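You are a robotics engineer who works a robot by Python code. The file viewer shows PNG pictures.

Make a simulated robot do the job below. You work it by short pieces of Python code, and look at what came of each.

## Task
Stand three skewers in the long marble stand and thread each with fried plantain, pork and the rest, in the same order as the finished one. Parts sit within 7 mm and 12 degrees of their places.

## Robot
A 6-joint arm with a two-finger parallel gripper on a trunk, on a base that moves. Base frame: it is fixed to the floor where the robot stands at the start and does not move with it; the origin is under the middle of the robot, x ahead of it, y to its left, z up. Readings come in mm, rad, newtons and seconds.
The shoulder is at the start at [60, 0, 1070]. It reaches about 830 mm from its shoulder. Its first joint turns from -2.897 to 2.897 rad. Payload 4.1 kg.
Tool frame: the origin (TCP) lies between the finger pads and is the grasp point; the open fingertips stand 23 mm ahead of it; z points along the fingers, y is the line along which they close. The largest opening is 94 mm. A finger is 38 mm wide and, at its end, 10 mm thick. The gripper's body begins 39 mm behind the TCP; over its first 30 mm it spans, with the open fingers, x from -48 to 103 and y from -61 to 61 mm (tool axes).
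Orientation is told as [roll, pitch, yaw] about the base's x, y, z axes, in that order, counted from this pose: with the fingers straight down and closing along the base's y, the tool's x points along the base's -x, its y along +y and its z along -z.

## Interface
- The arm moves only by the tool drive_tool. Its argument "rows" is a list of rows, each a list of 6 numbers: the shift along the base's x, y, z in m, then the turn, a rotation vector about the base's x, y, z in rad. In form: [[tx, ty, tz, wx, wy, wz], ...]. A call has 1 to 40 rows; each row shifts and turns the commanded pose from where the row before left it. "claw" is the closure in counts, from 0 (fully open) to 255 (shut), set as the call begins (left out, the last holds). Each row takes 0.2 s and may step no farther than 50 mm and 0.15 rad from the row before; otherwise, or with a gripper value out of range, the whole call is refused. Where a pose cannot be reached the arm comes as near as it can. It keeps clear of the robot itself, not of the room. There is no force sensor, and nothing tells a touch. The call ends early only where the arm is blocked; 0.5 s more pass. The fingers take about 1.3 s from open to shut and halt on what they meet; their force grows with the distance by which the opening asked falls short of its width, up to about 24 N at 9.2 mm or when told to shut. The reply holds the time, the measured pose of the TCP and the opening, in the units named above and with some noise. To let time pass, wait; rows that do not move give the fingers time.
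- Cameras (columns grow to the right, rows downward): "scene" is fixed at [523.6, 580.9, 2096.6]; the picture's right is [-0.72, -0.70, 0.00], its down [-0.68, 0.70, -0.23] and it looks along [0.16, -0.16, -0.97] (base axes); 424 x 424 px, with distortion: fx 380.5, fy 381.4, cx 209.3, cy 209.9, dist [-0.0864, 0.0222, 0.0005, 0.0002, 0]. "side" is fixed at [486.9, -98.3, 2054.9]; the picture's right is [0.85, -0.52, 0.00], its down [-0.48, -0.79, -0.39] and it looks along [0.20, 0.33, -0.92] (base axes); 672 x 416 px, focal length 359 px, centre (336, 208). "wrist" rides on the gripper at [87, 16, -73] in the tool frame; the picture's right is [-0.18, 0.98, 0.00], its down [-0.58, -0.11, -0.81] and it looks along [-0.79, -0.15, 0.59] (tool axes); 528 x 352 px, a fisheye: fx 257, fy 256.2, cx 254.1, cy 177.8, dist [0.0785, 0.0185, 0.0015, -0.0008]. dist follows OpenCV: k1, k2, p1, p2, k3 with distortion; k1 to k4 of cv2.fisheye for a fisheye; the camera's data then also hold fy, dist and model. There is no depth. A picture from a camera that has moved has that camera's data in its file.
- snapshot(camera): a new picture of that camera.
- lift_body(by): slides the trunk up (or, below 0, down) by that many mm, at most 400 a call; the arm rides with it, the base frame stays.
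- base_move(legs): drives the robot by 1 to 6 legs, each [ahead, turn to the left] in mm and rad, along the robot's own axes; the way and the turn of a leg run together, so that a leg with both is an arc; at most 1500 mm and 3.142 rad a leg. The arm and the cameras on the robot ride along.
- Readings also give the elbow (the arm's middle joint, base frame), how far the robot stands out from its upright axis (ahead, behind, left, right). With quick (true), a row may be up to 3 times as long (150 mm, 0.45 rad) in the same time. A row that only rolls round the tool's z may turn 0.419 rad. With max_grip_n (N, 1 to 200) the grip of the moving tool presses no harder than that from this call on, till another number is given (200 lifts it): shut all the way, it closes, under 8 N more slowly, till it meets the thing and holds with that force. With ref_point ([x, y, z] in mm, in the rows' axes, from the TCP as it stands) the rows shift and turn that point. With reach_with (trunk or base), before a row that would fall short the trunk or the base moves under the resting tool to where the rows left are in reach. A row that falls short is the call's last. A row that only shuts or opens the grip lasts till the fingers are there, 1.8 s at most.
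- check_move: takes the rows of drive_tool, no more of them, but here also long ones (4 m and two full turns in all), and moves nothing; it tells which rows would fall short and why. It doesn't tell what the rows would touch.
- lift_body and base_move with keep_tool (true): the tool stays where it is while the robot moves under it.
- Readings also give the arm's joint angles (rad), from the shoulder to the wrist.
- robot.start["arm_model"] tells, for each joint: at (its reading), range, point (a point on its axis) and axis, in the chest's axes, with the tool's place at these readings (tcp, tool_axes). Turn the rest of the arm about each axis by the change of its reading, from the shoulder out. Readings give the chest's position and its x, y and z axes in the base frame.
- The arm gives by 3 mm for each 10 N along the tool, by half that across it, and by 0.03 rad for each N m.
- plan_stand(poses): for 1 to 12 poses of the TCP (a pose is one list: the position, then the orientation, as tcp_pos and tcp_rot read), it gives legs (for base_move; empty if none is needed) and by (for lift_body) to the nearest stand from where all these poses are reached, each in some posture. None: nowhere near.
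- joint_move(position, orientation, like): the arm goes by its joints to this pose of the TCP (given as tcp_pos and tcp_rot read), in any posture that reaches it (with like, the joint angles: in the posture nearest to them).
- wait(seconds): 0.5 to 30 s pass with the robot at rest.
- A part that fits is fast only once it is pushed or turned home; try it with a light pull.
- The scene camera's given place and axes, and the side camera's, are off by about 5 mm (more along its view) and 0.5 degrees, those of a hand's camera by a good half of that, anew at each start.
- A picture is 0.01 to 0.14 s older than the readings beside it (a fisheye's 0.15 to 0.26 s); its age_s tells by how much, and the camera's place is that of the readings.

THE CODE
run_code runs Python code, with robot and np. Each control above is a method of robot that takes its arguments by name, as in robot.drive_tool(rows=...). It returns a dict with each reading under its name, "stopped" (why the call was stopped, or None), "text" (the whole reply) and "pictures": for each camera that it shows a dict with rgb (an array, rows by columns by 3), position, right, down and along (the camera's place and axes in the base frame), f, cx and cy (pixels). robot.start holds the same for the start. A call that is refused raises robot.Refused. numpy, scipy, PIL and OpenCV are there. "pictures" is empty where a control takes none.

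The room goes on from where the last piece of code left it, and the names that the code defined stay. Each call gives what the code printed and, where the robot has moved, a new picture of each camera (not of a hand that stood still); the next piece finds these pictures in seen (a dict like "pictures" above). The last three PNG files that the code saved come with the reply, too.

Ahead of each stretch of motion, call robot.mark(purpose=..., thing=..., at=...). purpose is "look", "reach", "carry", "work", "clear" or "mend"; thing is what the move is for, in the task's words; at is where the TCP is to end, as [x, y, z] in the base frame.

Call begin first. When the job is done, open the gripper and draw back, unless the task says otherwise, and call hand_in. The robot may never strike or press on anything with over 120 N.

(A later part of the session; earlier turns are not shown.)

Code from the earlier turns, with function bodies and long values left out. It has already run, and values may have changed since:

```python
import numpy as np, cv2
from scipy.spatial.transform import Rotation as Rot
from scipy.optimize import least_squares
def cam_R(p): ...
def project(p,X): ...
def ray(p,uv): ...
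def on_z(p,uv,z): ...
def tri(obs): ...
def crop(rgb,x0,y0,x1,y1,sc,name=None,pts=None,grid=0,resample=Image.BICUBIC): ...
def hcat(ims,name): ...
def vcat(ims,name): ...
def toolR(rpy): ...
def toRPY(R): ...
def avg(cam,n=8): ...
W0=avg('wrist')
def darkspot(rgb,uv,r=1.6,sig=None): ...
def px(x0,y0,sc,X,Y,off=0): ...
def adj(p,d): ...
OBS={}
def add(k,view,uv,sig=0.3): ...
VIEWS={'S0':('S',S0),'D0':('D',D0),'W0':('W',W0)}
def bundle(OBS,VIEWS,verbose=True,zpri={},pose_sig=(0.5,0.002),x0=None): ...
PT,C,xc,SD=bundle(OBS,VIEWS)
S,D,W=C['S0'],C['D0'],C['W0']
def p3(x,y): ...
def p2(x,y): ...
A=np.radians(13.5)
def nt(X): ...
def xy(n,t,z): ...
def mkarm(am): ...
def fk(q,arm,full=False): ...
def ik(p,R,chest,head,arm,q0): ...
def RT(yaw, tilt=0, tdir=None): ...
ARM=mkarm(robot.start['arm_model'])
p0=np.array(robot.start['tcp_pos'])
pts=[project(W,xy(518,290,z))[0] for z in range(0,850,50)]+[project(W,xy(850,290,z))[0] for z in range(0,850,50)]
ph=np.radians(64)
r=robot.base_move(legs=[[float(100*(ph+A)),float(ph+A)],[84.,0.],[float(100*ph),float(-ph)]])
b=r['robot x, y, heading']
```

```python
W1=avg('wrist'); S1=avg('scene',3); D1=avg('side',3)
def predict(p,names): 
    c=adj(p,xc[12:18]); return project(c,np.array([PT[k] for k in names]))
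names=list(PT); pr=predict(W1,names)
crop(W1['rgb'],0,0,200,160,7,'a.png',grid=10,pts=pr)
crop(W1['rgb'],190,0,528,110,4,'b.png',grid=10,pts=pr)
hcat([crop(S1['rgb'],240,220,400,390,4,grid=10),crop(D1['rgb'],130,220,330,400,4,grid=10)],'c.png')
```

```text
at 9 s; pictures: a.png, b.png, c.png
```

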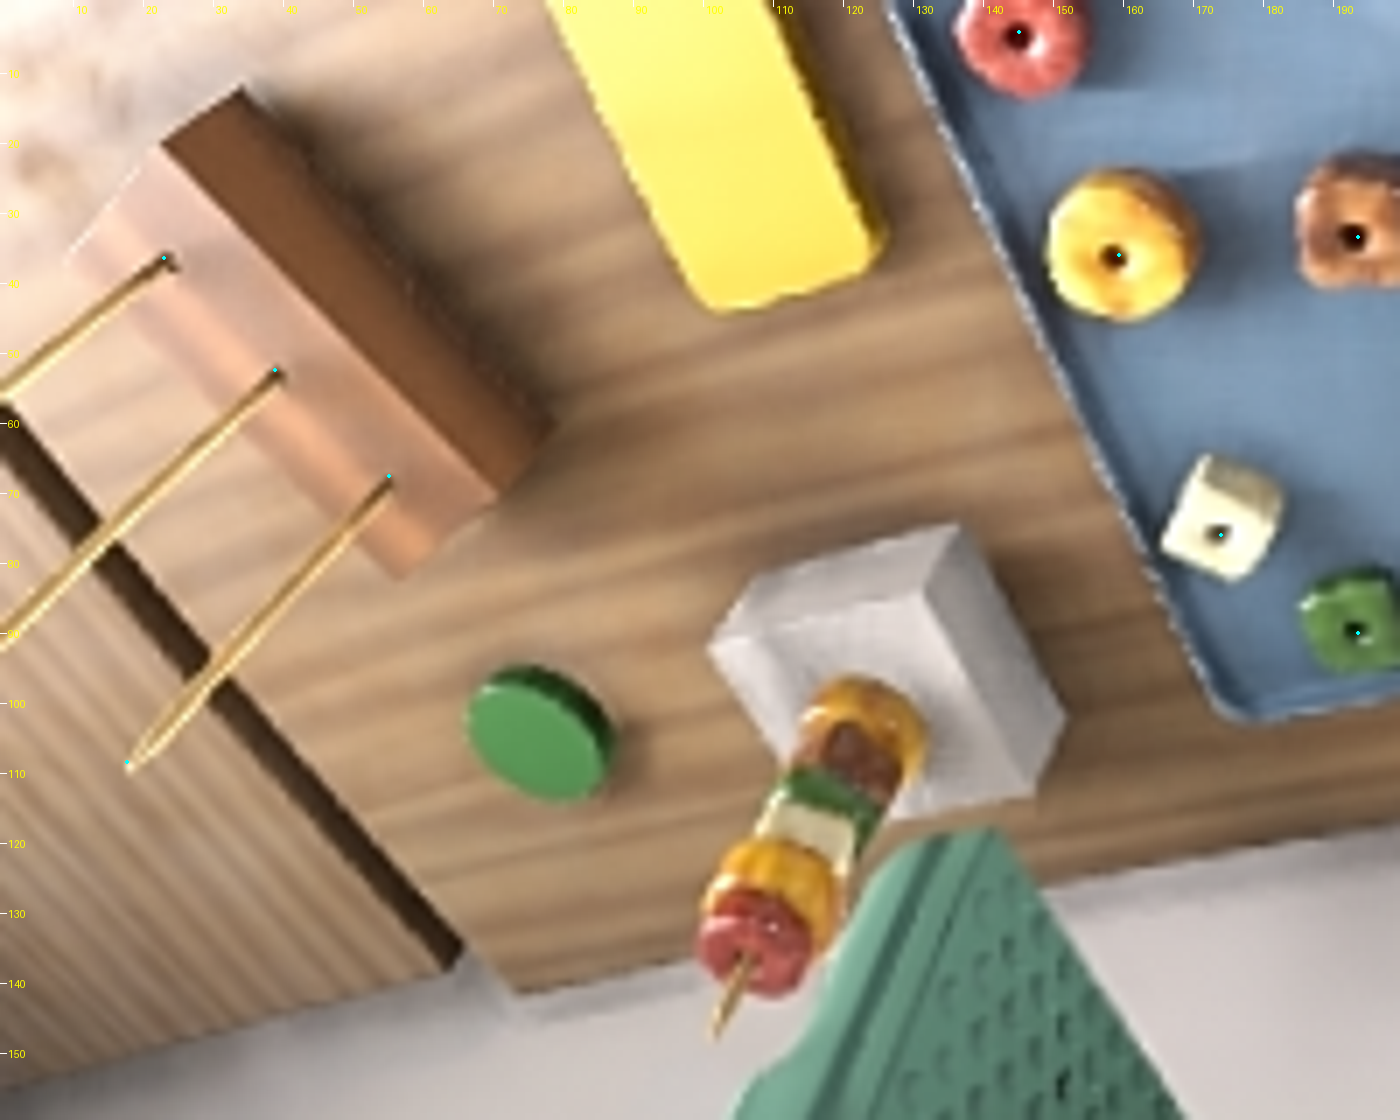

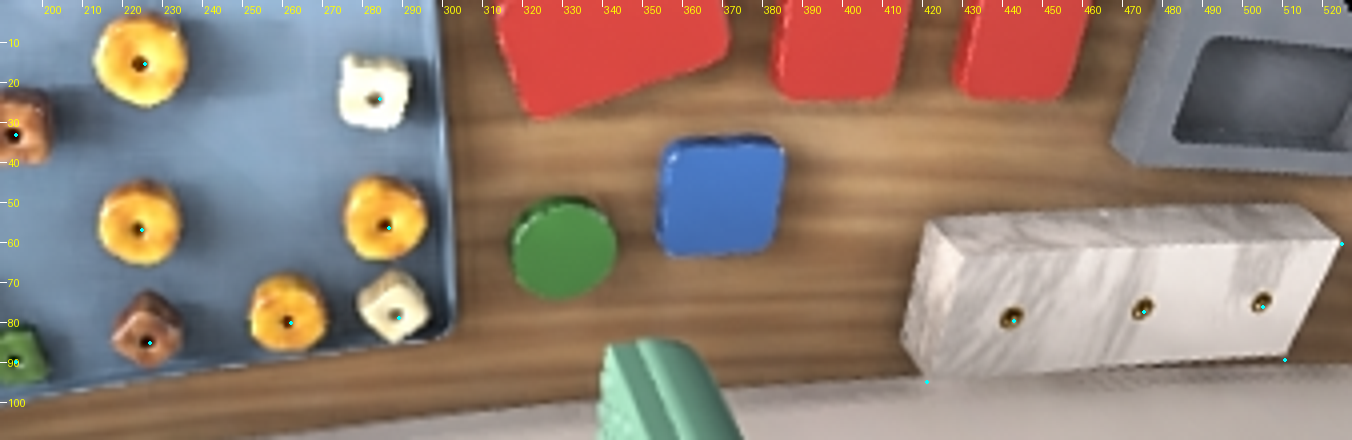

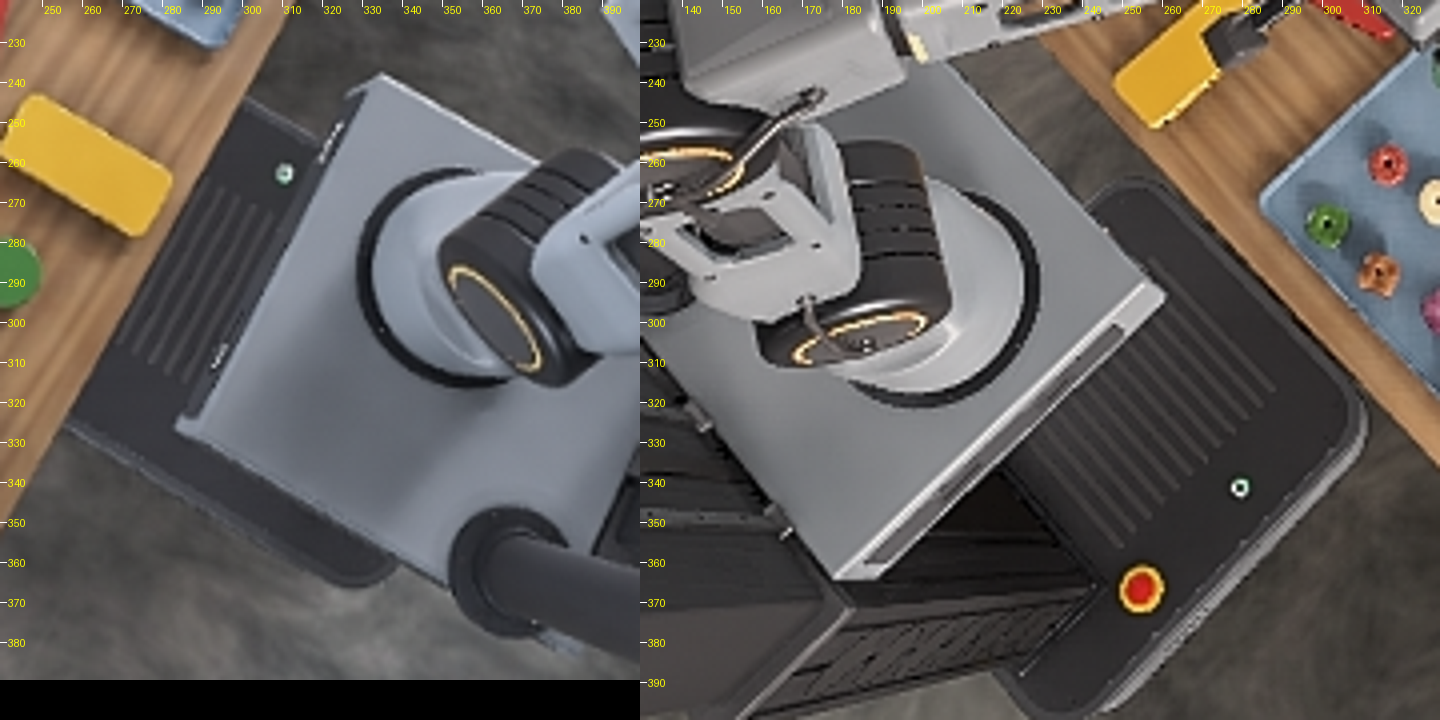

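```python
VIEWS['W1']=('W',W1)
for k in ['R1','O1','P2','W1','G1','O5','O2','P1','O3','W2','O6','W3']:
    uv=darkspot(W1['rgb'],predict(W1,[k])[0],r=2.5); add(k,'W1',uv,.3)
ims=[crop(W1['rgb'],410,45,528,105,11,grid=10)]
for k,a in zip(['H1','H2','H3'],[(1012,317),(1143,308),(1262,301)]): add(k,'W1',px(190,0,4,*a),.4)
for k,a in zip(['K3b','K2b','K1b','K1t'],[(167,264),(277,377),(386,484),(126,773)]): add(k,'W1',px(0,0,7,*a),.7)
add('Mtip','W1',px(0,0,7,713,1040),.6); add('Mtip','S0',px(250,60,12,355,162),.8); add('Mtip','D0',px(405,260,12,1064,230,600),.8)
add('Mred','W1',px(0,0,7,745,960),.6); add('Mred','S0',px(250,60,12,340,225),.8); add('Mred','D0',px(405,260,12,1033,248,600),.8)
add('tbr','W1',px(0,0,7,517,994),.6); add('tbr','S0',p3(838,104),.6); add('tbr','D0',p2(1036,655),.8)
PT,C,xc,SD=bundle(OBS,VIEWS)
S,D=C['S0'],C['D0']
for k in PT: print(k,nt(PT[k]),SD[k])
print('chest',nt(tri([(S,px(240,220,4,383,73)),(D,px(130,220,4,1147,280,640))])[0]), nt(on_z(S,[px(240,220,4,205,420)],981)))
print('edge',nt(on_z(S,[px(240,220,4,283,30),px(240,220,4,0,530)],855)),nt(on_z(D,[px(130,220,4,1040,48,640),px(130,220,4,1438,468,640)],855)))
vcat(ims,'a.png')
```

```text
S [ 0.4  -3.33  4.9 ] [-0.85 -0.23  0.26] +- [3.46 3.76 4.2 ] [0.21 0.19 0.16]
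D [ 0.83  0.94 -3.47] [ 0.34 -0.36 -0.38] +- [3.39 3.23 3.52] [0.17 0.2  0.17]
W [ 1.75 -0.15 -0.93] [-0.03 -0.03 -0.03] +- [2.15 2.04 3.37] [0.19 0.16 0.15]
S0 35 rms 0.15 worst K3t [ 0.11 -0.71] 
D0 35 rms 0.18 worst tbr [ 0.55 -0.39] 
W0 17 rms 0.14 worst K2b [ 0.39 -0.15] [-0.04 -0.04  0.12] [-0.01 -0.04  0.08]
W1 22 rms 0.12 worst K1b [ 0.19 -0.33] [ 0.13  0.03 -0.14] [ 0.01  0.03 -0.09]
G1 [ 835.07 -135.15  874.16] [4.28 3.05 4.02]
W1 [ 788.37 -159.9   882.15] [4.16 3.02 3.99]
P1 [830.51 -59.18 887.44] [4.16 2.94 3.94]
O1 [ 700.82 -154.69  882.71] [3.92 2.93 3.96]
R1 [ 639.49 -157.66  878.03] [3.79 2.91 4.01]
P2 [709.25 -89.28 889.89] [3.86 2.84 3.95]
O2 [771.06 -48.78 881.83] [3.99 2.86 3.75]
O3 [835.14  11.94 882.47] [4.13 2.9  3.85]
G2 [ 591.35 -141.62  876.17] [3.71 2.86 4.27]
R2 [ 539.95 -131.14  879.17] [3.59 2.73 3.62]
O4 [620.11 -76.07 882.36] [3.68 2.74 3.62]
O5 [693.32 -28.12 881.18] [3.78 2.76 3.67]
W2 [839.56  66.01 883.45] [4.11 2.9  3.89]
O6 [789.6   65.88 881.96] [3.97 2.83 3.86]
X1 [564.45 -78.17 876.93] [3.6  2.72 3.63]
X2 [626.12 -12.82 879.06] [3.65 2.72 3.65]
W3 [725.94  68.34 883.7 ] [3.8  2.75 3.78]
P3 [548.44 -20.6  888.28] [3.49 2.65 3.57]
R3 [618.22  40.15 878.34] [3.61 2.7  3.68]
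G3 [547.42  40.18 876.08] [3.48 2.65 3.65]
H1 [859.47 397.53 899.24] [4.08 3.31 4.21]
H2 [855.14 481.84 899.94] [4.08 3.51 4.34]
H3 [851.28 566.31 900.39] [4.11 3.77 4.52]
c1 [900.95 358.68 894.89] [4.58 3.71 6.77]
c3 [809.05 603.9  899.91] [4.3  4.49 7.39]
c4 [890.01 608.19 899.3 ] [4.57 4.71 7.5 ]
K1b [ 686.63 -395.2   899.07] [4.35 3.45 4.18]
K2b [ 643.86 -406.02  900.18] [4.25 3.46 4.15]
K3b [ 601.31 -416.63  900.06] [4.15 3.45 4.13]
K1t [ 684.19 -393.19 1036.04] [4.04 3.55 3.95]
K2t [ 642.74 -412.43 1030.47] [4.15 3.79 6.12]
K3t [ 598.99 -421.51 1036.96] [3.97 3.2  3.64]
Mtip [ 813.93 -287.93 1034.27] [4.44 3.42 4.03]
Mred [ 812.79 -288.21 1005.82] [4.51 3.47 4.23]
tbr [ 923.48 -567.78  852.49] [5.77 4.73 5.74]
chest [416.41  81.91 985.07] [[413.31 368.54 981.  ]]
edge [[478.36  50.82 855.  ]
 [485.23 514.43 855.  ]] [[ 478.6   338.57  855.  ]
 [ 477.86 -157.9   855.  ]]
at 9 s; pictures: a.png
```

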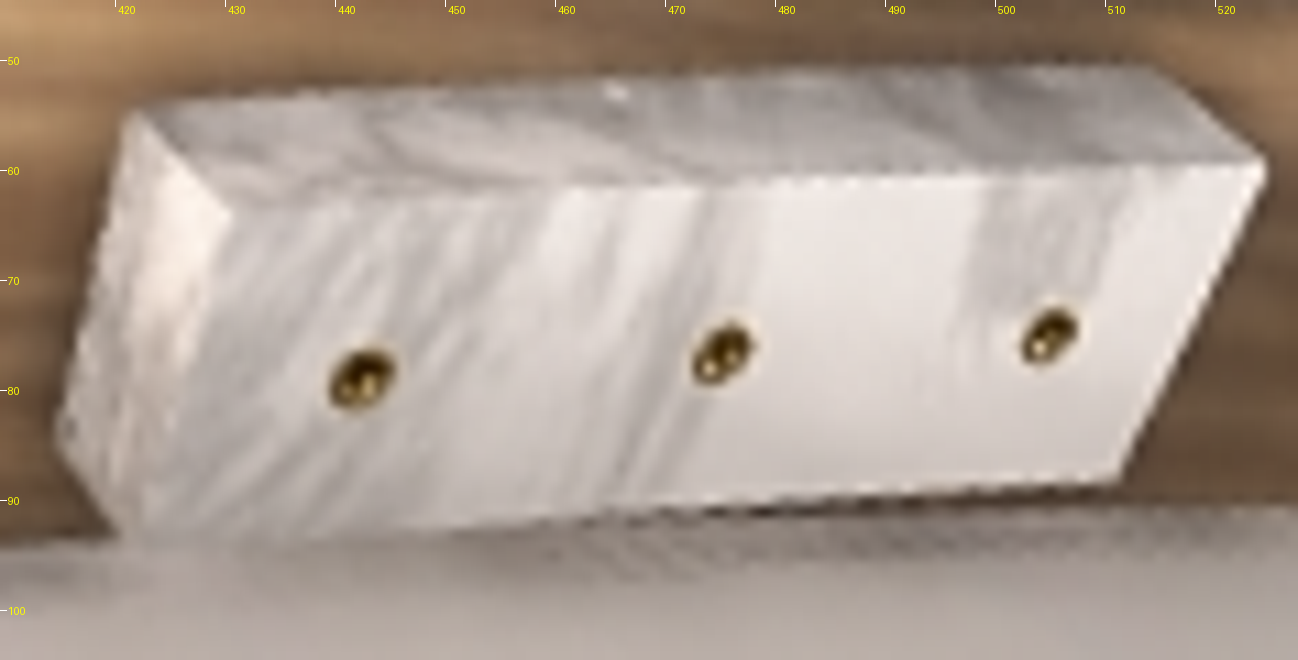

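```python
r0=robot.start
def campose_tool(p,pos,rot):
    R=toolR(rot); return R.T@(np.array(p['position'])-np.array(pos)), cam_R(p)@R
print(campose_tool(W0,r0['tcp_pos'],r0['tcp_rot']))
print(campose_tool(W1,r['tcp_pos'],r['tcp_rot']))
print(W1['rs'][0].keys())
Rct=np.array([[-0.18,0.98,0],[-0.58,-0.11,-0.81],[-0.79,-0.15,0.59]])
a=campose_tool(W0,r0['tcp_pos'],r0['tcp_rot'])[1]; b=campose_tool(W1,r['tcp_pos'],r['tcp_rot'])[1]
np.set_printoptions(precision=4); print(a,b); np.set_printoptions(precision=2)
WT=dict(W0); WT['position']=np.array([87.,16,-73]); WT['right'],WT['down'],WT['along']=cam_R(dict(right=(a+b)[0],down=(a+b)[1],along=(a+b)[2]))
pts=project(WT,[[x,y,z] for x in (-19,0,19) for y in (-57,-47,47,57) for z in (23,0,-23)])
crop((W0['rgb']+W1['rgb'])/2,60,100,200,240,8,'a.png',grid=10,pts=pts)
crop((W0['rgb']+W1['rgb'])/2,320,70,440,240,7,'b.png',grid=10,pts=pts)
```

```text
(array([ 87.87,  15.42, -73.94]), array([[-0.19,  0.98, -0.  ],
       [-0.58, -0.11, -0.81],
       [-0.79, -0.15,  0.59]]))
(array([ 87.51,  16.18, -73.55]), array([[-0.18,  0.98,  0.  ],
       [-0.58, -0.11, -0.81],
       [-0.79, -0.15,  0.59]]))
dict_keys(['stopped', 'text', 'taken', 'pictures'])
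[[-0.1858  0.9826 -0.0012]
 [-0.5821 -0.1111 -0.8055]
 [-0.7916 -0.1489  0.5926]] [[-0.1844  0.9829  0.0009]
 [-0.5812 -0.1083 -0.8065]
 [-0.7926 -0.1492  0.5912]]
at 9 s; pictures: a.png, b.png
```

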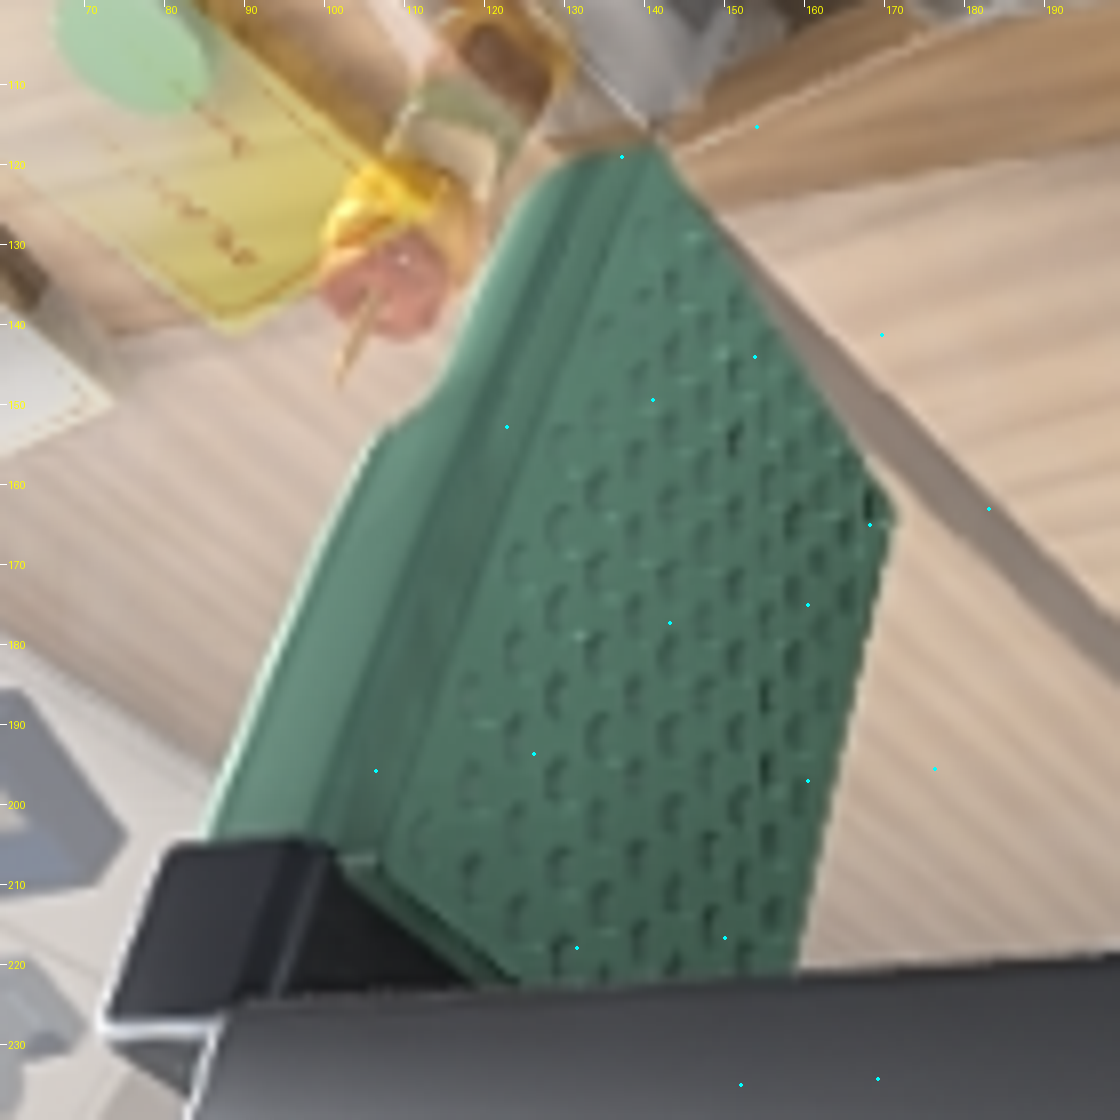

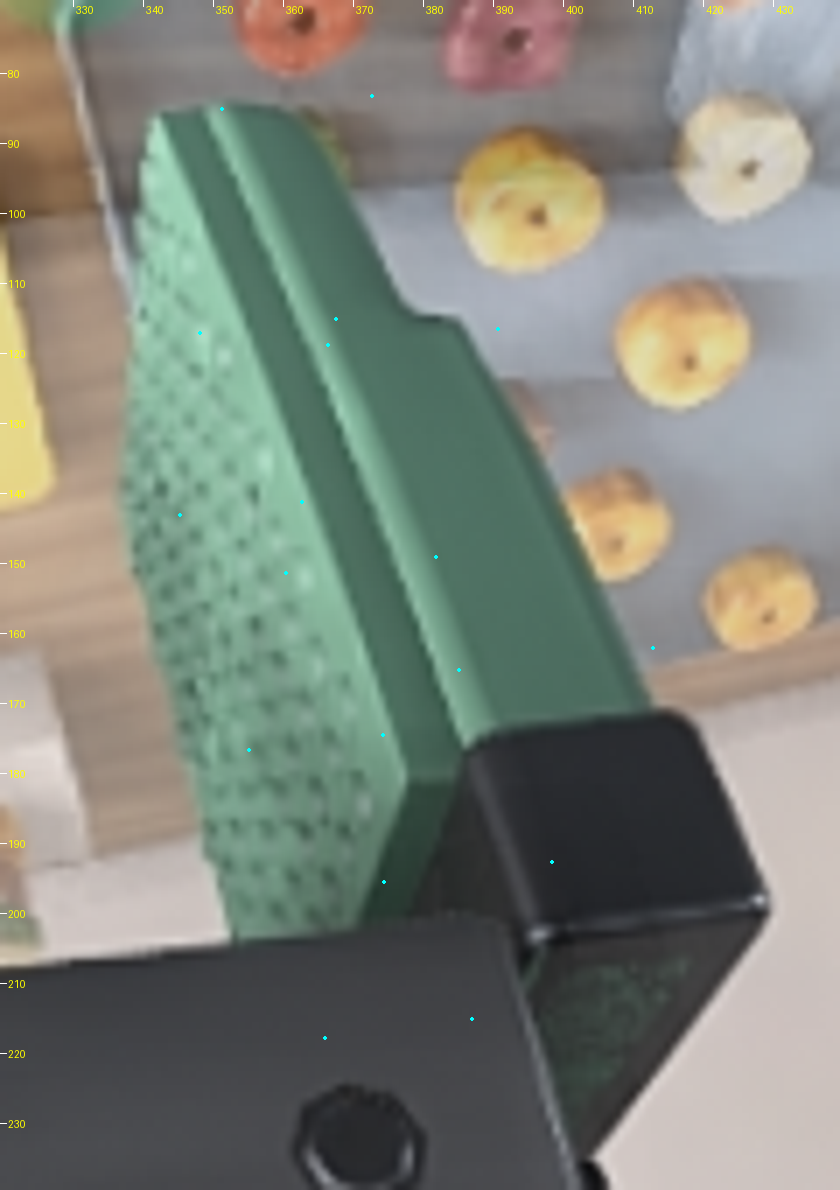

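```python
WT['position']=np.array([87.4,16.0,-73.4])
FING=[((1,-1,'tip'),px(60,100,8,655,140)),((-1,-1,'tip'),px(60,100,8,898,512)),((1,-1,'base'),px(60,100,8,378,858)),
      ((1,1,'tip'),px(320,70,7,157,113)),((-1,1,'tip'),px(320,70,7,118,490)),((1,1,'base'),px(320,70,7,406,780))]
def fing_res(d,g):
    c=adj(WT,d); w,zt,hg,zb=np.array([19,23,47,-23])+g*np.array([1.0,0.7,0.5,3])
    X=np.array([[a*w,b*hg,zt if k=='tip' else zb] for (a,b,k),_ in FING])
    return (project(c,X)-np.array([u for _,u in FING]))
sigW=np.r_[[2.5,2.5,4],[.004]*3]
o=least_squares(lambda y:np.r_[y,fing_res(y[:6]*sigW,y[6:]).ravel()/0.6],np.zeros(10))
d=o.x[:6]*sigW; print(d[:3],np.degrees(d[3:]),o.x[6:]); print(fing_res(d,o.x[6:])); print(adj(WT,d)['position'])
src=r'''
def bundle(OBS,VIEWS,verbose=True,zpri={},pose_sig=(0.5,0.002)):
    names=[k for k in OBS if len([v for v in OBS[k] if v in VIEWS])>=2 or k in zpri]
    wv=[v for v in VIEWS if VIEWS[v][0]=='W']
    X0=[]
    for k in names:
        o=[(VIEWS[v][1],OBS[k][v][0]) for v in OBS[k] if v in VIEWS]
        X0.append(tri(o)[0] if len(o)>=2 else on_z(o[0][0],o[0][1],zpri[k][0])[0])
    nc=22+6*len(wv)
    byview={v:[i for i,k in enumerate(names) if v in OBS[k]] for v in VIEWS}
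    UV={v:np.array([OBS[names[i]][v][0] for i in byview[v]]) for v in VIEWS}
    SG={v:np.array([OBS[names[i]][v][1] for i in byview[v]]) for v in VIEWS}
    sig=np.r_[[4,4,7],[.007]*3,[4,4,7],[.007]*3,[2.5,2.5,4],[.004]*3,[1]*4,([pose_sig[0]]*3+[pose_sig[1]]*3)*len(wv)]
    def cams(x):
        c={}
        for v,(t,p) in VIEWS.items():
            d={'S':x[:6],'D':x[6:12],'W':x[12:18]}[t]
            if t=='W': j=22+6*wv.index(v); d=d+x[j:j+6]
            c[v]=adj(p,d)
        return c
    def res(y):
        x=y[:nc]*sig; X=y[nc:].reshape(-1,3); c=cams(x); r=[y[:nc],fing_res(x[12:18],x[18:22]).ravel()/0.8]
        for v in VIEWS:
            if len(byview[v]): r.append(((project(c[v],X[byview[v]])-UV[v])/SG[v][:,None]).ravel())
        r.append(np.array([(X[names.index(k),2]-z)/s for k,(z,s) in zpri.items() if k in names]))
        return np.concatenate(r)
    o=least_squares(res,np.r_[np.zeros(nc),np.ravel(X0)],loss='soft_l1',f_scale=2.5,x_scale='jac')
    x=o.x[:nc]*sig; X=o.x[nc:].reshape(-1,3); c=cams(x)
    cov=np.linalg.inv(o.jac.T@o.jac); sd=np.sqrt(np.diag(cov))
    if verbose:
        for n,j in (('S',0),('D',6),('W',12)): print(n,x[j:j+3],np.degrees(x[j+3:j+6]),'+-',(sd[:nc]*sig)[j:j+3],np.degrees((sd[:nc]*sig)[j+3:j+6]))
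        print('fingers',x[18:22],np.abs(fing_res(x[12:18],x[18:22])).max().round(2),'cam in tool',adj(WT,x[12:18])['position'])
        for v in VIEWS:
            if len(byview[v]):
                e=project(c[v],X[byview[v]])-UV[v]; j=np.argmax(np.hypot(*e.T)); t=''
                if v in wv: jj=22+6*wv.index(v); t=f'{x[jj:jj+3]} {np.degrees(x[jj+3:jj+6])}'
                print(v,len(e),'rms',np.sqrt((e**2).mean()).round(2),'worst',names[byview[v][j]],e[j],t)
    return dict(zip(names,X)),c,x,dict(zip(names,sd[nc:].reshape(-1,3)))
'''
exec(src)
PT,C,xc,SD=bundle(OBS,VIEWS)
S,D=C['S0'],C['D0']
for k in PT: print(k,nt(PT[k]),SD[k])
```

```text
[ 5.65 -0.69  3.74] [ 0.04 -0.1   0.  ] [-1.24  0.2   0.25 -1.53]
[[ 0.24  0.08]
 [-0.66 -1.31]
 [ 0.35  0.69]
 [-0.59 -0.57]
 [ 0.9   1.74]
 [-0.07 -0.54]]
[ 83.79  21.07 -70.63]
S [-1.06 -3.05  5.17] [-0.79 -0.05  0.34] +- [3.37 3.52 3.88] [0.18 0.17 0.15]
D [ 0.92 -0.44  0.35] [ 0.22 -0.38 -0.26] +- [3.26 3.07 2.89] [0.15 0.17 0.14]
W [ 5.6  -0.6   3.32] [ 0.01 -0.12  0.02] +- [0.36 0.73 1.33] [0.18 0.15 0.11]
fingers [-1.07  0.14  0.46 -1.59] 2.12 cam in tool [ 84.08  21.07 -70.95]
S0 35 rms 0.15 worst K3t [ 0.16 -0.71] 
D0 35 rms 0.18 worst tbr [ 0.52 -0.41] 
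W0 17 rms 0.15 worst K2b [ 0.41 -0.17] [-0.04 -0.1   0.09] [-0.04 -0.05  0.08]
W1 22 rms 0.12 worst K1b [ 0.21 -0.34] [ 0.07  0.08 -0.14] [ 0.03  0.04 -0.09]
G1 [ 839.97 -131.72  871.18] [2.46 1.53 2.77]
W1 [ 793.24 -156.58  879.15] [2.34 1.5  2.73]
P1 [835.24 -55.7  884.5 ] [2.4  1.47 2.71]
O1 [ 705.59 -151.52  879.63] [2.09 1.41 2.73]
R1 [ 644.22 -154.6   874.86] [1.96 1.39 2.79]
P2 [713.89 -86.04 886.85] [2.08 1.33 2.77]
O2 [775.7  -45.39 878.85] [2.19 1.36 2.39]
O3 [839.76  15.5  879.5 ] [2.37 1.48 2.51]
G2 [ 596.   -138.65  872.95] [1.89 1.37 3.13]
R2 [ 544.55 -128.26  876.07] [1.76 1.16 2.24]
O4 [624.65 -73.   879.33] [1.88 1.24 2.23]
O5 [697.83 -24.86 878.16] [1.98 1.26 2.28]
W2 [844.08  69.63 880.49] [2.39 1.54 2.56]
O6 [794.05  69.4  878.99] [2.25 1.46 2.51]
X1 [568.95 -75.21 873.86] [1.79 1.21 2.23]
X2 [630.54  -9.7  876.04] [1.89 1.28 2.26]
W3 [730.29  71.74 880.74] [2.07 1.36 2.42]
P3 [552.78 -17.65 885.26] [1.73 1.22 2.17]
R3 [622.51  43.28 875.34] [1.88 1.33 2.29]
G3 [551.67  43.17 873.05] [1.76 1.3  2.25]
H1 [863.49 401.64 896.14] [2.57 2.35 2.87]
H2 [859.05 486.16 896.72] [2.64 2.61 2.99]
H3 [855.08 570.88 897.03] [2.73 2.92 3.16]
c1 [905.09 362.8  892.05] [3.24 2.86 6.07]
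c3 [812.65 608.49 896.52] [3.08 3.83 6.55]
c4 [893.82 613.   896.  ] [3.35 4.03 6.68]
K1b [ 691.79 -392.17  896.07] [2.61 1.95 3.  ]
K2b [ 649.   -403.06  897.16] [2.51 1.96 2.96]
K3b [ 606.45 -413.76  897.02] [2.4  1.96 2.94]
K1t [ 689.15 -390.25 1033.12] [2.37 2.33 2.88]
K2t [ 647.65 -409.61 1027.34] [2.66 2.66 5.47]
K3t [ 603.86 -418.6  1034.14] [2.47 1.72 2.48]
Mtip [ 818.83 -284.69 1031.48] [2.93 2.2  3.01]
Mred [ 817.73 -284.95 1003.01] [2.99 2.24 3.24]
tbr [ 929.21 -564.3   849.68] [4.01 3.32 4.73]
at 9 s; pictures: none, as the robot has not moved
```

```python
lib4=r'''
from scipy.spatial.transform import Slerp
def claw_for(gap): return int(round(255*(1-gap/94.)))
def rounded(P,rad):
    P=[np.asarray(p,float) for p in P]; out=[P[0]]
    for i in range(1,len(P)-1):
        a,b,c=P[i-1],P[i],P[i+1]; r=rad[i-1] if hasattr(rad,'__len__') else rad
        r1,r2=(r if hasattr(r,'__len__') else (r,r))
        la,lc=np.linalg.norm(a-b),np.linalg.norm(c-b)
        ra=min(r1,la*(1 if i==1 else .5)); rc=min(r2,lc*(1 if i==len(P)-2 else .5))
        s,e=b+(a-b)/la*ra,b+(c-b)/lc*rc
        for u in np.linspace(0,1,25): out.append((1-u)**2*s+2*u*(1-u)*b+u*u*e)
    out.append(P[-1]); out=np.array(out)
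    keep=np.r_[True,np.linalg.norm(np.diff(out,axis=0),axis=1)>1e-6]
    return out[keep]
def plan(p0,R0_,via,R1=None,rad=60,vmax=47,acc=14,v0=6,v1=4,rspan=(0,1),wmax=0.14):
    Q=rounded([p0]+list(via),rad); s=np.r_[0,np.cumsum(np.linalg.norm(np.diff(Q,axis=0),axis=1))]; L=s[-1]
    if R1 is None: R1=R0_
    rv=Rot.from_matrix(R1@R0_.T).as_rotvec(); ang=np.linalg.norm(rv)
    if len(Q)<2: Q=np.array([p0,p0+1e-3]); s=np.array([0,1e-3]); L=1e-3
    ss=np.linspace(0,L,2001)
    a,b=rspan
    def prog(x):
        u=np.clip((x/L-a)/(b-a),0,1); return 0.5*u+0.5*(3*u*u-2*u**3)
    dp=np.abs(np.gradient(prog(ss),ss))*ang
    v=np.minimum(np.minimum(vmax,wmax/np.maximum(dp,1e-9)),np.minimum(np.sqrt(v0**2+2*acc*ss),np.sqrt(v1**2+2*acc*(L-ss))))
    tt=np.r_[0,np.cumsum(np.diff(ss)/(.5*(v[1:]+v[:-1])))]
    n=max(1,int(np.ceil(tt[-1]))); sk=np.interp(np.arange(n+1)*tt[-1]/n,tt,ss)
    Pk=np.stack([np.interp(sk,s,Q[:,i]) for i in range(3)],1); uk=prog(sk)
    rows=[[float(x) for x in np.r_[(Pk[i+1]-Pk[i])/1000,rv*(uk[i+1]-uk[i])]] for i in range(n)]
    return rows,Pk,[Rot.from_rotvec(rv*u).as_matrix()@R0_ for u in uk]
'''
open('lib.py','a').write(lib4); exec(lib4)
CMD={}
def sync(r): CMD['p']=np.array(r['tcp_pos'],float); CMD['R']=toolR(r['tcp_rot'])
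LAST={}
def report(r):
    p=np.array(r['tcp_pos']); e=Rot.from_matrix(toolR(r['tcp_rot'])@CMD['R'].T).as_rotvec()
    print('t',r['time_s'],'tcp nt',nt(p),'err nt',nt(p-CMD['p']),'rot err deg',nt(np.degrees(e)),'gap',r['finger_gap'],'chest z',r['chest position'][2],'q',np.round(r['joint angles'],2),'stopped',r['stopped'])
def go(via,R1=None,claw=None,grip=None,pre=0,post=0,**kw):
    rows,Pk,Rk=plan(CMD['p'],CMD['R'],via,R1,**kw)
    rows=[[0.]*6]*pre+rows+[[0.]*6]*post
    assert len(rows)<=40,len(rows)
    a=dict(rows=rows)
    if claw is not None: a['claw']=claw
    if grip is not None: a['max_grip_n']=grip
    r=robot.drive_tool(**a); CMD['p']=Pk[-1].copy(); CMD['R']=Rk[-1]; LAST['r']=r
    print(len(rows),'rows',end=' '); report(r)
    if r['stopped']: print(r['text']); raise RuntimeError('stopped')
    return r
def grip(claw,force=None,n=1):
    a=dict(rows=[[0.]*6]*n,claw=claw)
    if force is not None: a['max_grip_n']=force
    r=robot.drive_tool(**a); LAST['r']=r; report(r); return r
def mark(purpose,thing,at): robot.mark(purpose=purpose,thing=thing,at=[round(float(a),1) for a in at])
def hdg(a): return np.array([np.cos(a),np.sin(a),0])
Z=np.array([0,0,1.])
yawK=A+np.radians(-68); tiltK3=np.radians(10)
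g3=PT['K3b']+(PT['K3t']-PT['K3b'])*(1008-PT['K3b'][2])/(PT['K3t'][2]-PT['K3b'][2])
hov=g3-60*hdg(yawK)+45*Z
mark("reach","first skewer",g3)
r=robot.base_move(legs=[[52.,0.]]); print(r['text']); sync(r)
b=r['robot x, y, heading']; print(nt(np.array([b[0],b[1],0])),np.degrees(b[2]))
RK3=RT(yawK,tiltK3)
CH=np.array(r['chest position']); HD_=b[2]
print(ik(g3,RK3,CH,HD_,ARM,ARM['at']))
rows,Pk,Rk=plan(CMD['p'],CMD['R'],[hov],RK3); print(len(rows),robot.check_move(rows=rows)['text'])
W2=avg('wrist',5)
r=go([hov],RK3,claw=claw_for(30))
```

```text
time_s: 10.3
tcp_pos: [665.5, 192.9, 1261.9]
tcp_rot: [-0.004, 0.001, 0.242]
finger_gap: 94.0
joint angles: [0.438, 0.002, 0.0, 1.744, -0.002, 1.396, -0.436]
elbow: [334.8, 259.1, 1462.2]
trunk travel left (down, up): [-580.0, 10.0]
robot x, y, heading: [240.5, 248.5, 0.24]
stands out: [448.0, 255.0, 279.0, 268.0]
chest position: [238.6, 251.4, 1149.3]
chest axes: [[0.9705, 0.241, 0.0003], [-0.241, 0.9705, 0.0], [-0.0003, 0.0, 1.0]]
[291.87 185.49   0.  ] 13.750987083139757
(array([ 1.18,  1.11,  0.78, -0.  ,  1.07,  0.01]), np.float64(1.2533449482183779e-11))
13 every row is in reach
13 rows t 13.3 tcp nt [ 582.18 -362.01 1054.1 ] err nt [0.3  0.03 1.1 ] rot err deg [-0.05  0.04  0.23] gap 30.2 chest z 1149.3 q [ 1.18  0.79  0.    1.24 -0.    0.94  0.01] stopped None
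at 13 s; pictures: scene, wrist, side
```

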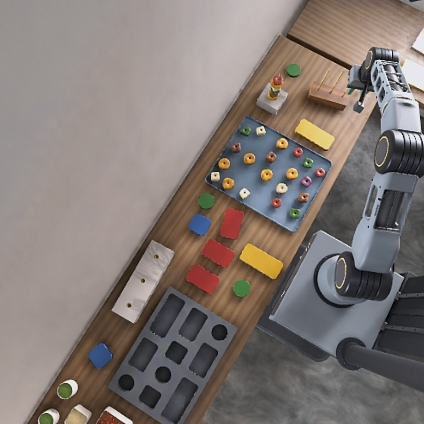

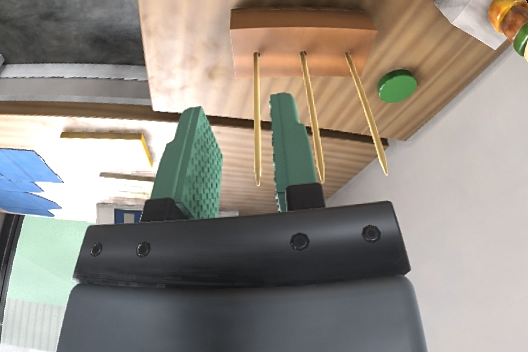

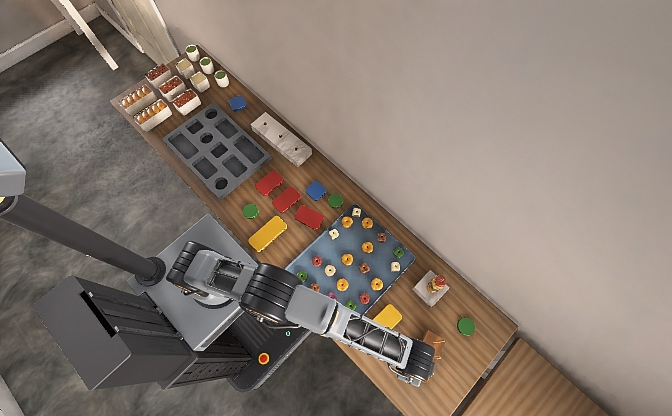

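```python
W3=avg('wrist',6); W3['r']=LAST['r']
names=list(PT)
crop(W3['rgb'],220,0,420,200,6,'a.png',grid=10,pts=predict(W3,names))
crop(W3['rgb'],135,85,335,230,7,'b.png',grid=10)
crop(W2['rgb'],0,0,528,170,3,'c.png',grid=20,pts=predict(W2,names))
print(campose_tool(W3,LAST['r']['tcp_pos'],LAST['r']['tcp_rot']))
print(campose_tool(seen['wrist'],LAST['r']['tcp_pos'],LAST['r']['tcp_rot']))
print(W3['position'],seen['wrist']['position'])
```

```text
(array([ 87.88,  15.66, -72.02]), array([[-0.19,  0.98,  0.  ],
       [-0.58, -0.11, -0.81],
       [-0.79, -0.15,  0.59]]))
(array([ 87.88,  15.66, -72.02]), array([[-0.19,  0.98,  0.  ],
       [-0.58, -0.11, -0.81],
       [-0.79, -0.15,  0.59]]))
[ 605.5 -126.5 1109.7] [ 605.5 -126.5 1109.7]
at 13 s; pictures: a.png, b.png, c.png
```

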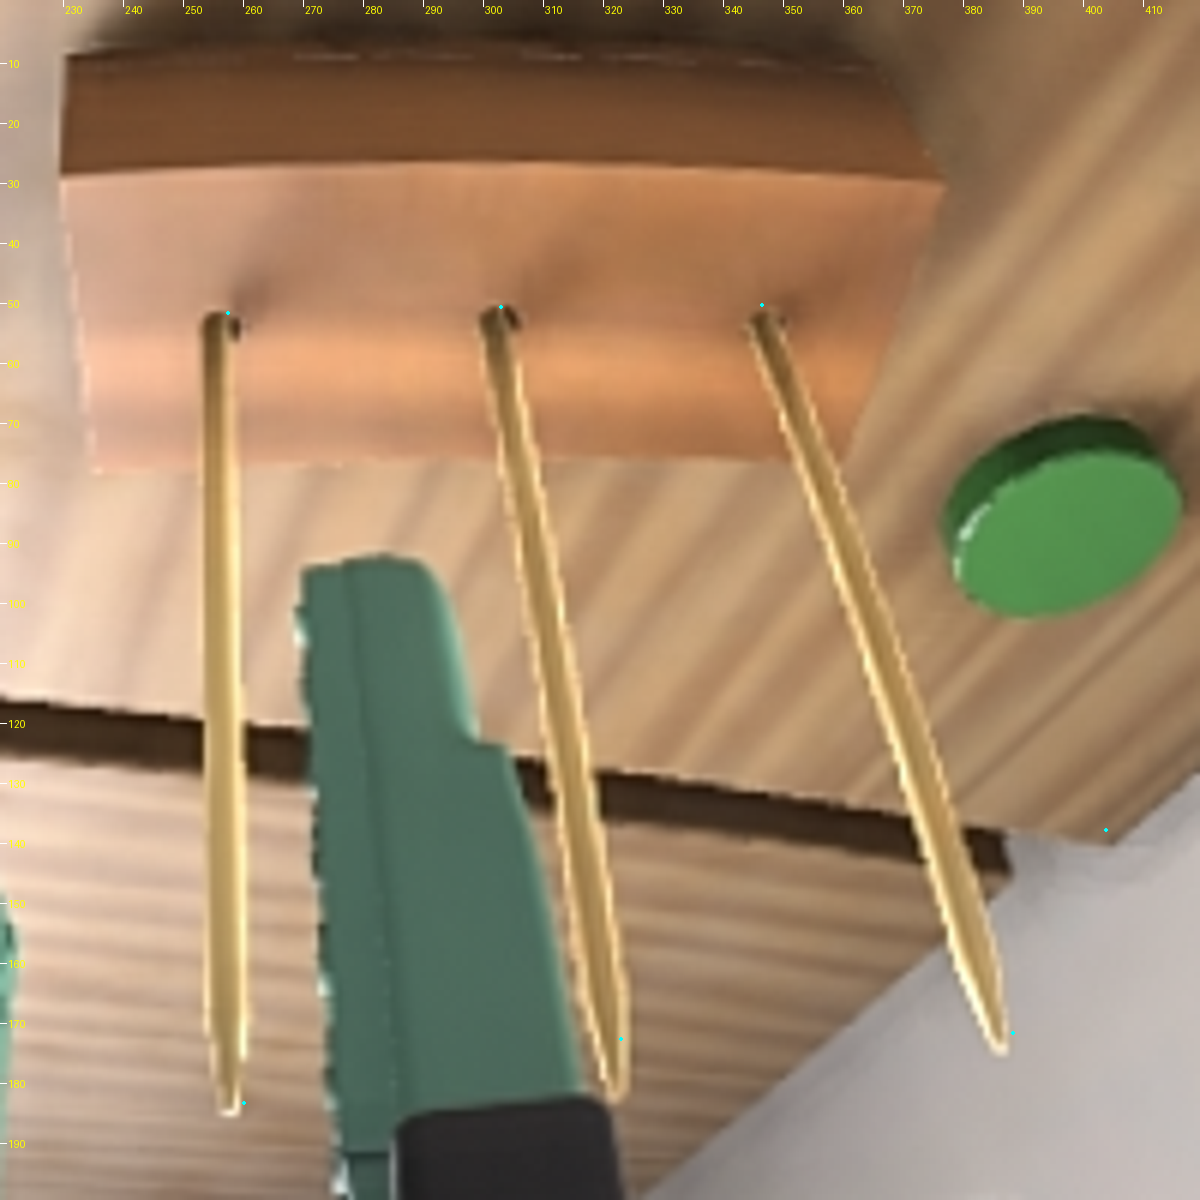

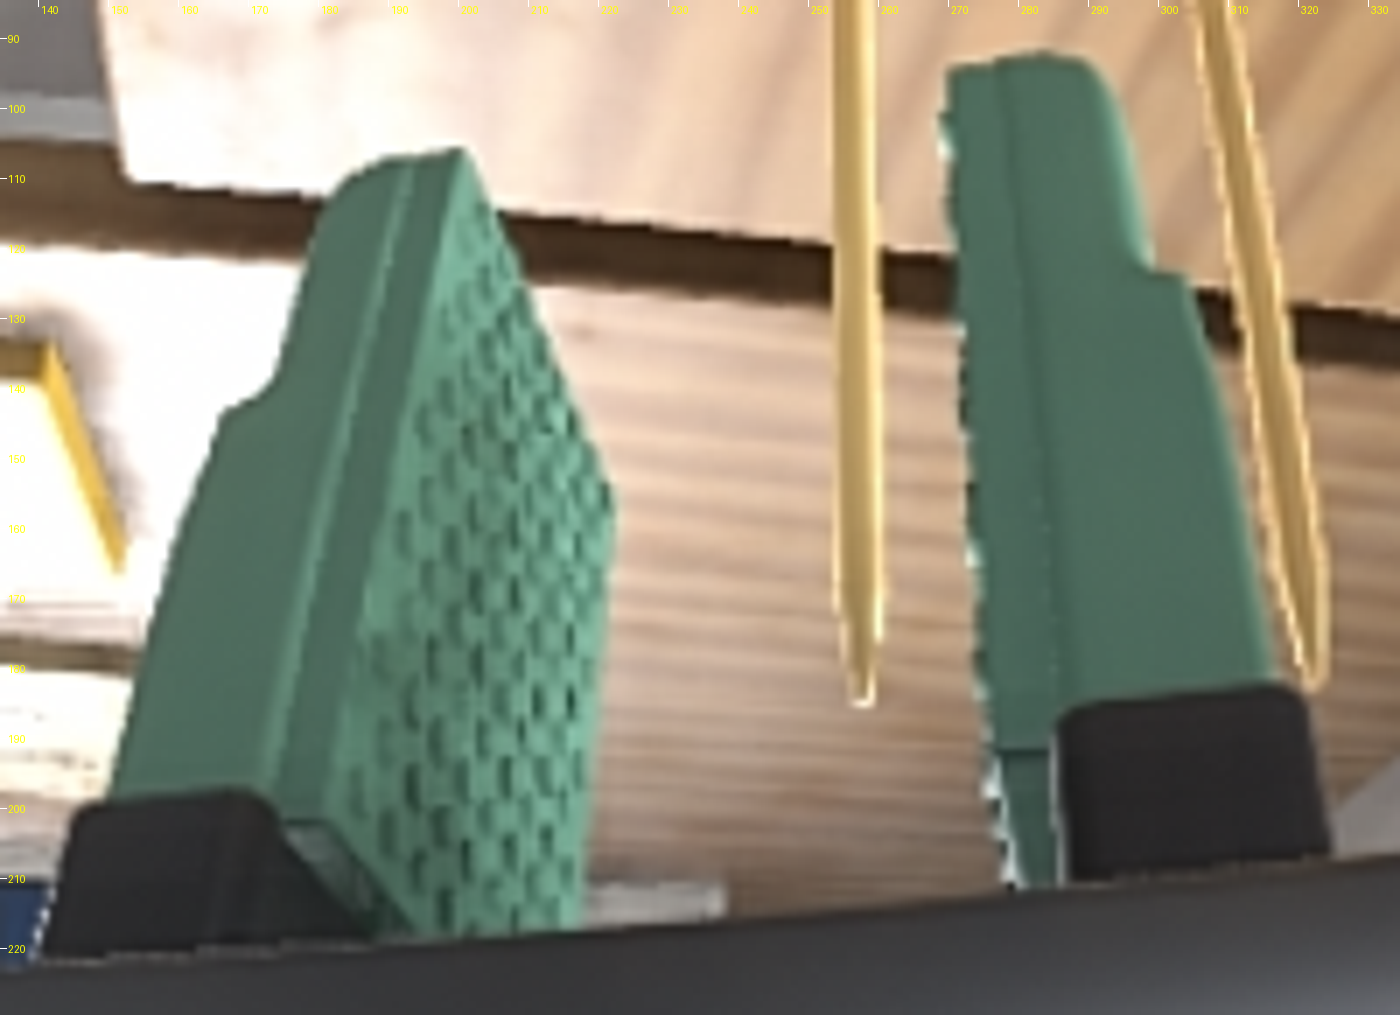

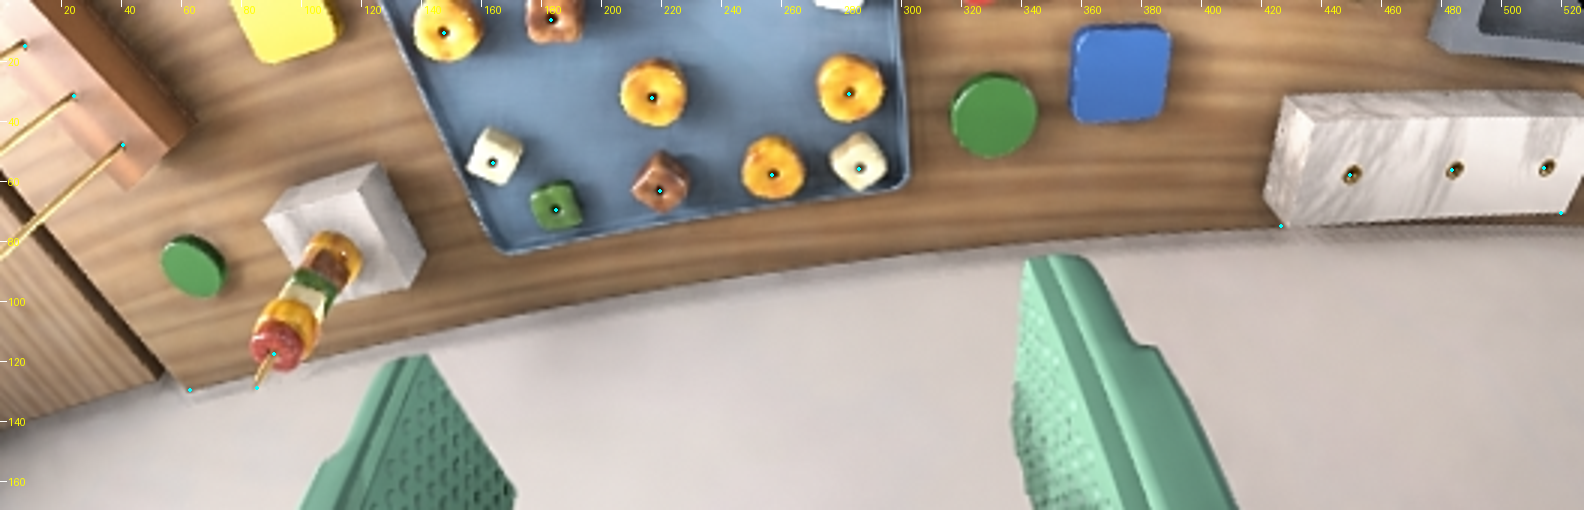

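```python
FING=[(a+(47.0,),u) for a,u in FING]
FING+=[((1,-1,'tip',15.0),px(135,85,7,464,148)),((-1,-1,'tip',15.0),px(135,85,7,616,495)),((1,-1,'base',15.0),px(135,85,7,328,820)),((1,1,'tip',15.0),px(135,85,7,947,68)),((1,1,'base',15.0),px(135,85,7,992,750))]
def fing_res(d,g):
    c=adj(WT,d); w,zt,hg,zb=np.array([18.5,23,0,-25])+g*np.array([1.2,0.7,0.7,3])
    X=np.array([[a*w,b*(h+hg),zt if k=='tip' else zb] for (a,b,k,h),_ in FING])
    return (project(c,X)-np.array([u for _,u in FING]))
VIEWS['W2']=('W',W2); VIEWS['W3']=('W',W3)
for k in ['O1','P2','W1','G1','O2','P1','O3','W2','O6']:
    add(k,'W2',darkspot(W2['rgb'],predict(W2,[k])[0],r=2.5),.3)
for k,a in zip(['H1','H2','H3'],[(1352,175),(1454,170),(1547,168)]): add(k,'W2',px(0,0,3,*a),.5)
add('Mtip','W2',px(0,0,3,256,389),.7)
for k,a in zip(['K3b','K2b','K1b','K3t','K2t','K1t','tbr'],[(216,325),(494,320),(764,322),(229,1113),(619,1102),(1002,1053),(1112,846)]): add(k,'W3',px(220,0,6,*a),.5)
for k in ['K1t','K2t','K3t']:
    for v in ['S0','D0']: OBS[k][v]=(OBS[k][v][0],1.2)
PT,C,xc,SD=bundle(OBS,VIEWS)
S,D=C['S0'],C['D0']
for k in PT: print(k,nt(PT[k]),SD[k])
print(fing_res(xc[12:18],xc[18:22]))
```

```text
S [-0.41 -1.99  5.02] [-0.86 -0.1   0.3 ] +- [3.34 3.41 3.44] [0.17 0.16 0.13]
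D [ 0.56 -0.33 -0.11] [ 0.24 -0.37 -0.29] +- [3.23 3.06 2.42] [0.15 0.16 0.12]
W [ 5.91 -0.43  1.44] [ 0.09 -0.02  0.06] +- [0.25 0.65 0.83] [0.14 0.12 0.09]
fingers [-0.35  0.11  1.43 -1.15] 2.04 cam in tool [ 85.41  21.64 -72.2 ]
S0 35 rms 0.18 worst K2t [ 0.41 -0.9 ] 
D0 35 rms 0.22 worst tbr [ 0.32 -0.85] 
W0 17 rms 0.21 worst K1b [0.38 0.79] [-0.   -0.02  0.05] [ 0.   -0.09  0.06]
W1 22 rms 0.15 worst tbr [0.01 0.45] [-0.01  0.22 -0.53] [ 0.02  0.04 -0.07]
W2 13 rms 0.13 worst Mtip [ 0.05 -0.35] [-0.01 -0.12  0.35] [0.04 0.05 0.02]
W3 7 rms 0.11 worst K1b [-0.22 -0.16] [ 0.02 -0.12  0.01] [-0.05  0.02  0.04]
G1 [ 837.96 -132.12  874.44] [1.72 1.05 2.33]
W1 [ 791.39 -156.82  882.26] [1.58 1.06 2.29]
P1 [833.32 -56.38 887.55] [1.71 0.95 2.33]
O1 [ 703.87 -151.77  882.95] [1.33 1.02 2.31]
R1 [ 642.73 -154.77  877.78] [1.22 1.04 2.45]
P2 [712.39 -86.3  889.44] [1.36 0.9  2.41]
O2 [774.1  -45.87 881.66] [1.46 0.86 1.97]
O3 [838.1   15.   882.21] [1.67 0.95 2.11]
G2 [ 594.6  -138.82  875.82] [1.21 1.04 2.81]
R2 [ 543.26 -128.39  878.84] [1.1  0.82 1.82]
O4 [623.24 -73.31 882.01] [1.22 0.86 1.84]
O5 [696.36 -25.3  880.81] [1.3  0.82 1.9 ]
W2 [842.38  69.12 883.08] [1.71 1.01 2.17]
O6 [792.36  68.63 881.63] [1.57 0.94 2.14]
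X1 [567.66 -75.49 876.53] [1.15 0.85 1.83]
X2 [629.19 -10.15 878.6 ] [1.25 0.89 1.88]
W3 [728.84  71.1  883.22] [1.43 0.91 2.05]
P3 [551.58 -18.03 887.74] [1.13 0.87 1.79]
R3 [621.23  42.73 877.78] [1.27 0.93 1.91]
G3 [550.53  42.65 875.42] [1.18 0.93 1.87]
H1 [861.99 400.36 898.48] [1.97 1.87 2.4 ]
H2 [857.74 484.74 898.66] [2.05 2.12 2.46]
H3 [853.76 569.29 899.13] [2.15 2.42 2.56]
c1 [903.52 361.53 894.37] [2.76 2.47 5.89]
c3 [811.42 606.8  898.87] [2.62 3.44 6.28]
c4 [892.41 611.21 898.38] [2.86 3.62 6.41]
K1b [ 690.54 -391.54  900.49] [1.82 1.43 2.48]
K2b [ 647.16 -402.67  900.66] [1.52 1.54 2.48]
K3b [ 604.05 -412.96  900.73] [1.2  1.6  2.36]
K1t [ 687.49 -390.07 1035.98] [1.96 1.49 1.45]
K2t [ 645.13 -407.18 1036.88] [2.32 2.51 1.77]
K3t [ 601.9  -417.61 1036.31] [1.11 1.63 1.28]
Mtip [ 816.94 -284.5  1034.95] [2.3  1.98 2.53]
Mred [ 815.74 -284.84 1006.06] [2.45 2.01 2.95]
tbr [ 925.48 -560.95  857.78] [2.9  2.3  2.69]
[[ 0.28  0.28]
 [-0.6  -1.18]
 [ 0.38  0.7 ]
 [-0.39 -0.22]
 [ 1.07  2.04]
 [-0.19 -0.14]
 [ 0.27 -0.43]
 [-0.17  0.1 ]
 [-0.05 -0.61]
 [-0.08 -0.19]
 [-0.09  0.2 ]]
at 13 s; pictures: none, as the robot has not moved
```

```python
def lean_rot(u):
    u=u/np.linalg.norm(u); a=np.cross(Z,u); s=np.linalg.norm(a)
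    return Rot.from_rotvec(a/max(s,1e-12)*np.arcsin(s)).as_matrix()
def skewer_grasp(k,z=1010):
    b,t=PT[k+'b'],PT[k+'t']; u=(t-b)/np.linalg.norm(t-b)
    return b+u*(z-b[2])/u[2],u
g3,u3=skewer_grasp('K3')
mark("reach","first skewer",g3)
r=go([g3],lean_rot(u3)@RK3,vmax=25)
W4=avg('wrist',4); W4['r']=r
r=grip(255)
W5=avg('wrist',4); W5['r']=r
def line_pts(p,a,b,n=15): return project(adj(p,xc[12:18]),np.linspace(a,b,n))
hcat([crop(w['rgb'],170,0,330,220,4,grid=20,pts=line_pts(w,PT['K3b'],PT['K3t'])) for w in (W4,W5)],'a.png')
def tool_from_cam(p):
    R=cam_R(p).T@cam_R(WT); return np.array(p['position'])-R@WT['position'],R
for w in (W4,W5):
    pp,RR=tool_from_cam(w); print(nt(pp-CMD['p']),nt(np.degrees(Rot.from_matrix(RR@CMD['R'].T).as_rotvec())))
```

```text
5 rows t 14.7 tcp nt [ 602.98 -418.01 1011.1 ] err nt [ 0.66 -1.3   1.1 ] rot err deg [-0.28 -0.12 -0.07] gap 30.2 chest z 1149.4 q [ 1.19  1.12  0.    0.76  0.03  1.11 -0.01] stopped None
t 15.7 tcp nt [ 603.12 -417.84 1011.  ] err nt [ 0.81 -1.13  1.  ] rot err deg [-0.24 -0.23 -0.06] gap 4.1 chest z 1149.3 q [ 1.19  1.12  0.    0.76  0.03  1.11 -0.01] stopped None
[-1.1  -0.76  0.85] [-0.29 -0.04 -0.03]
[-0.93 -0.54  0.76] [-0.28 -0.14 -0.02]
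at 16 s; pictures: scene, wrist, side, a.png
```

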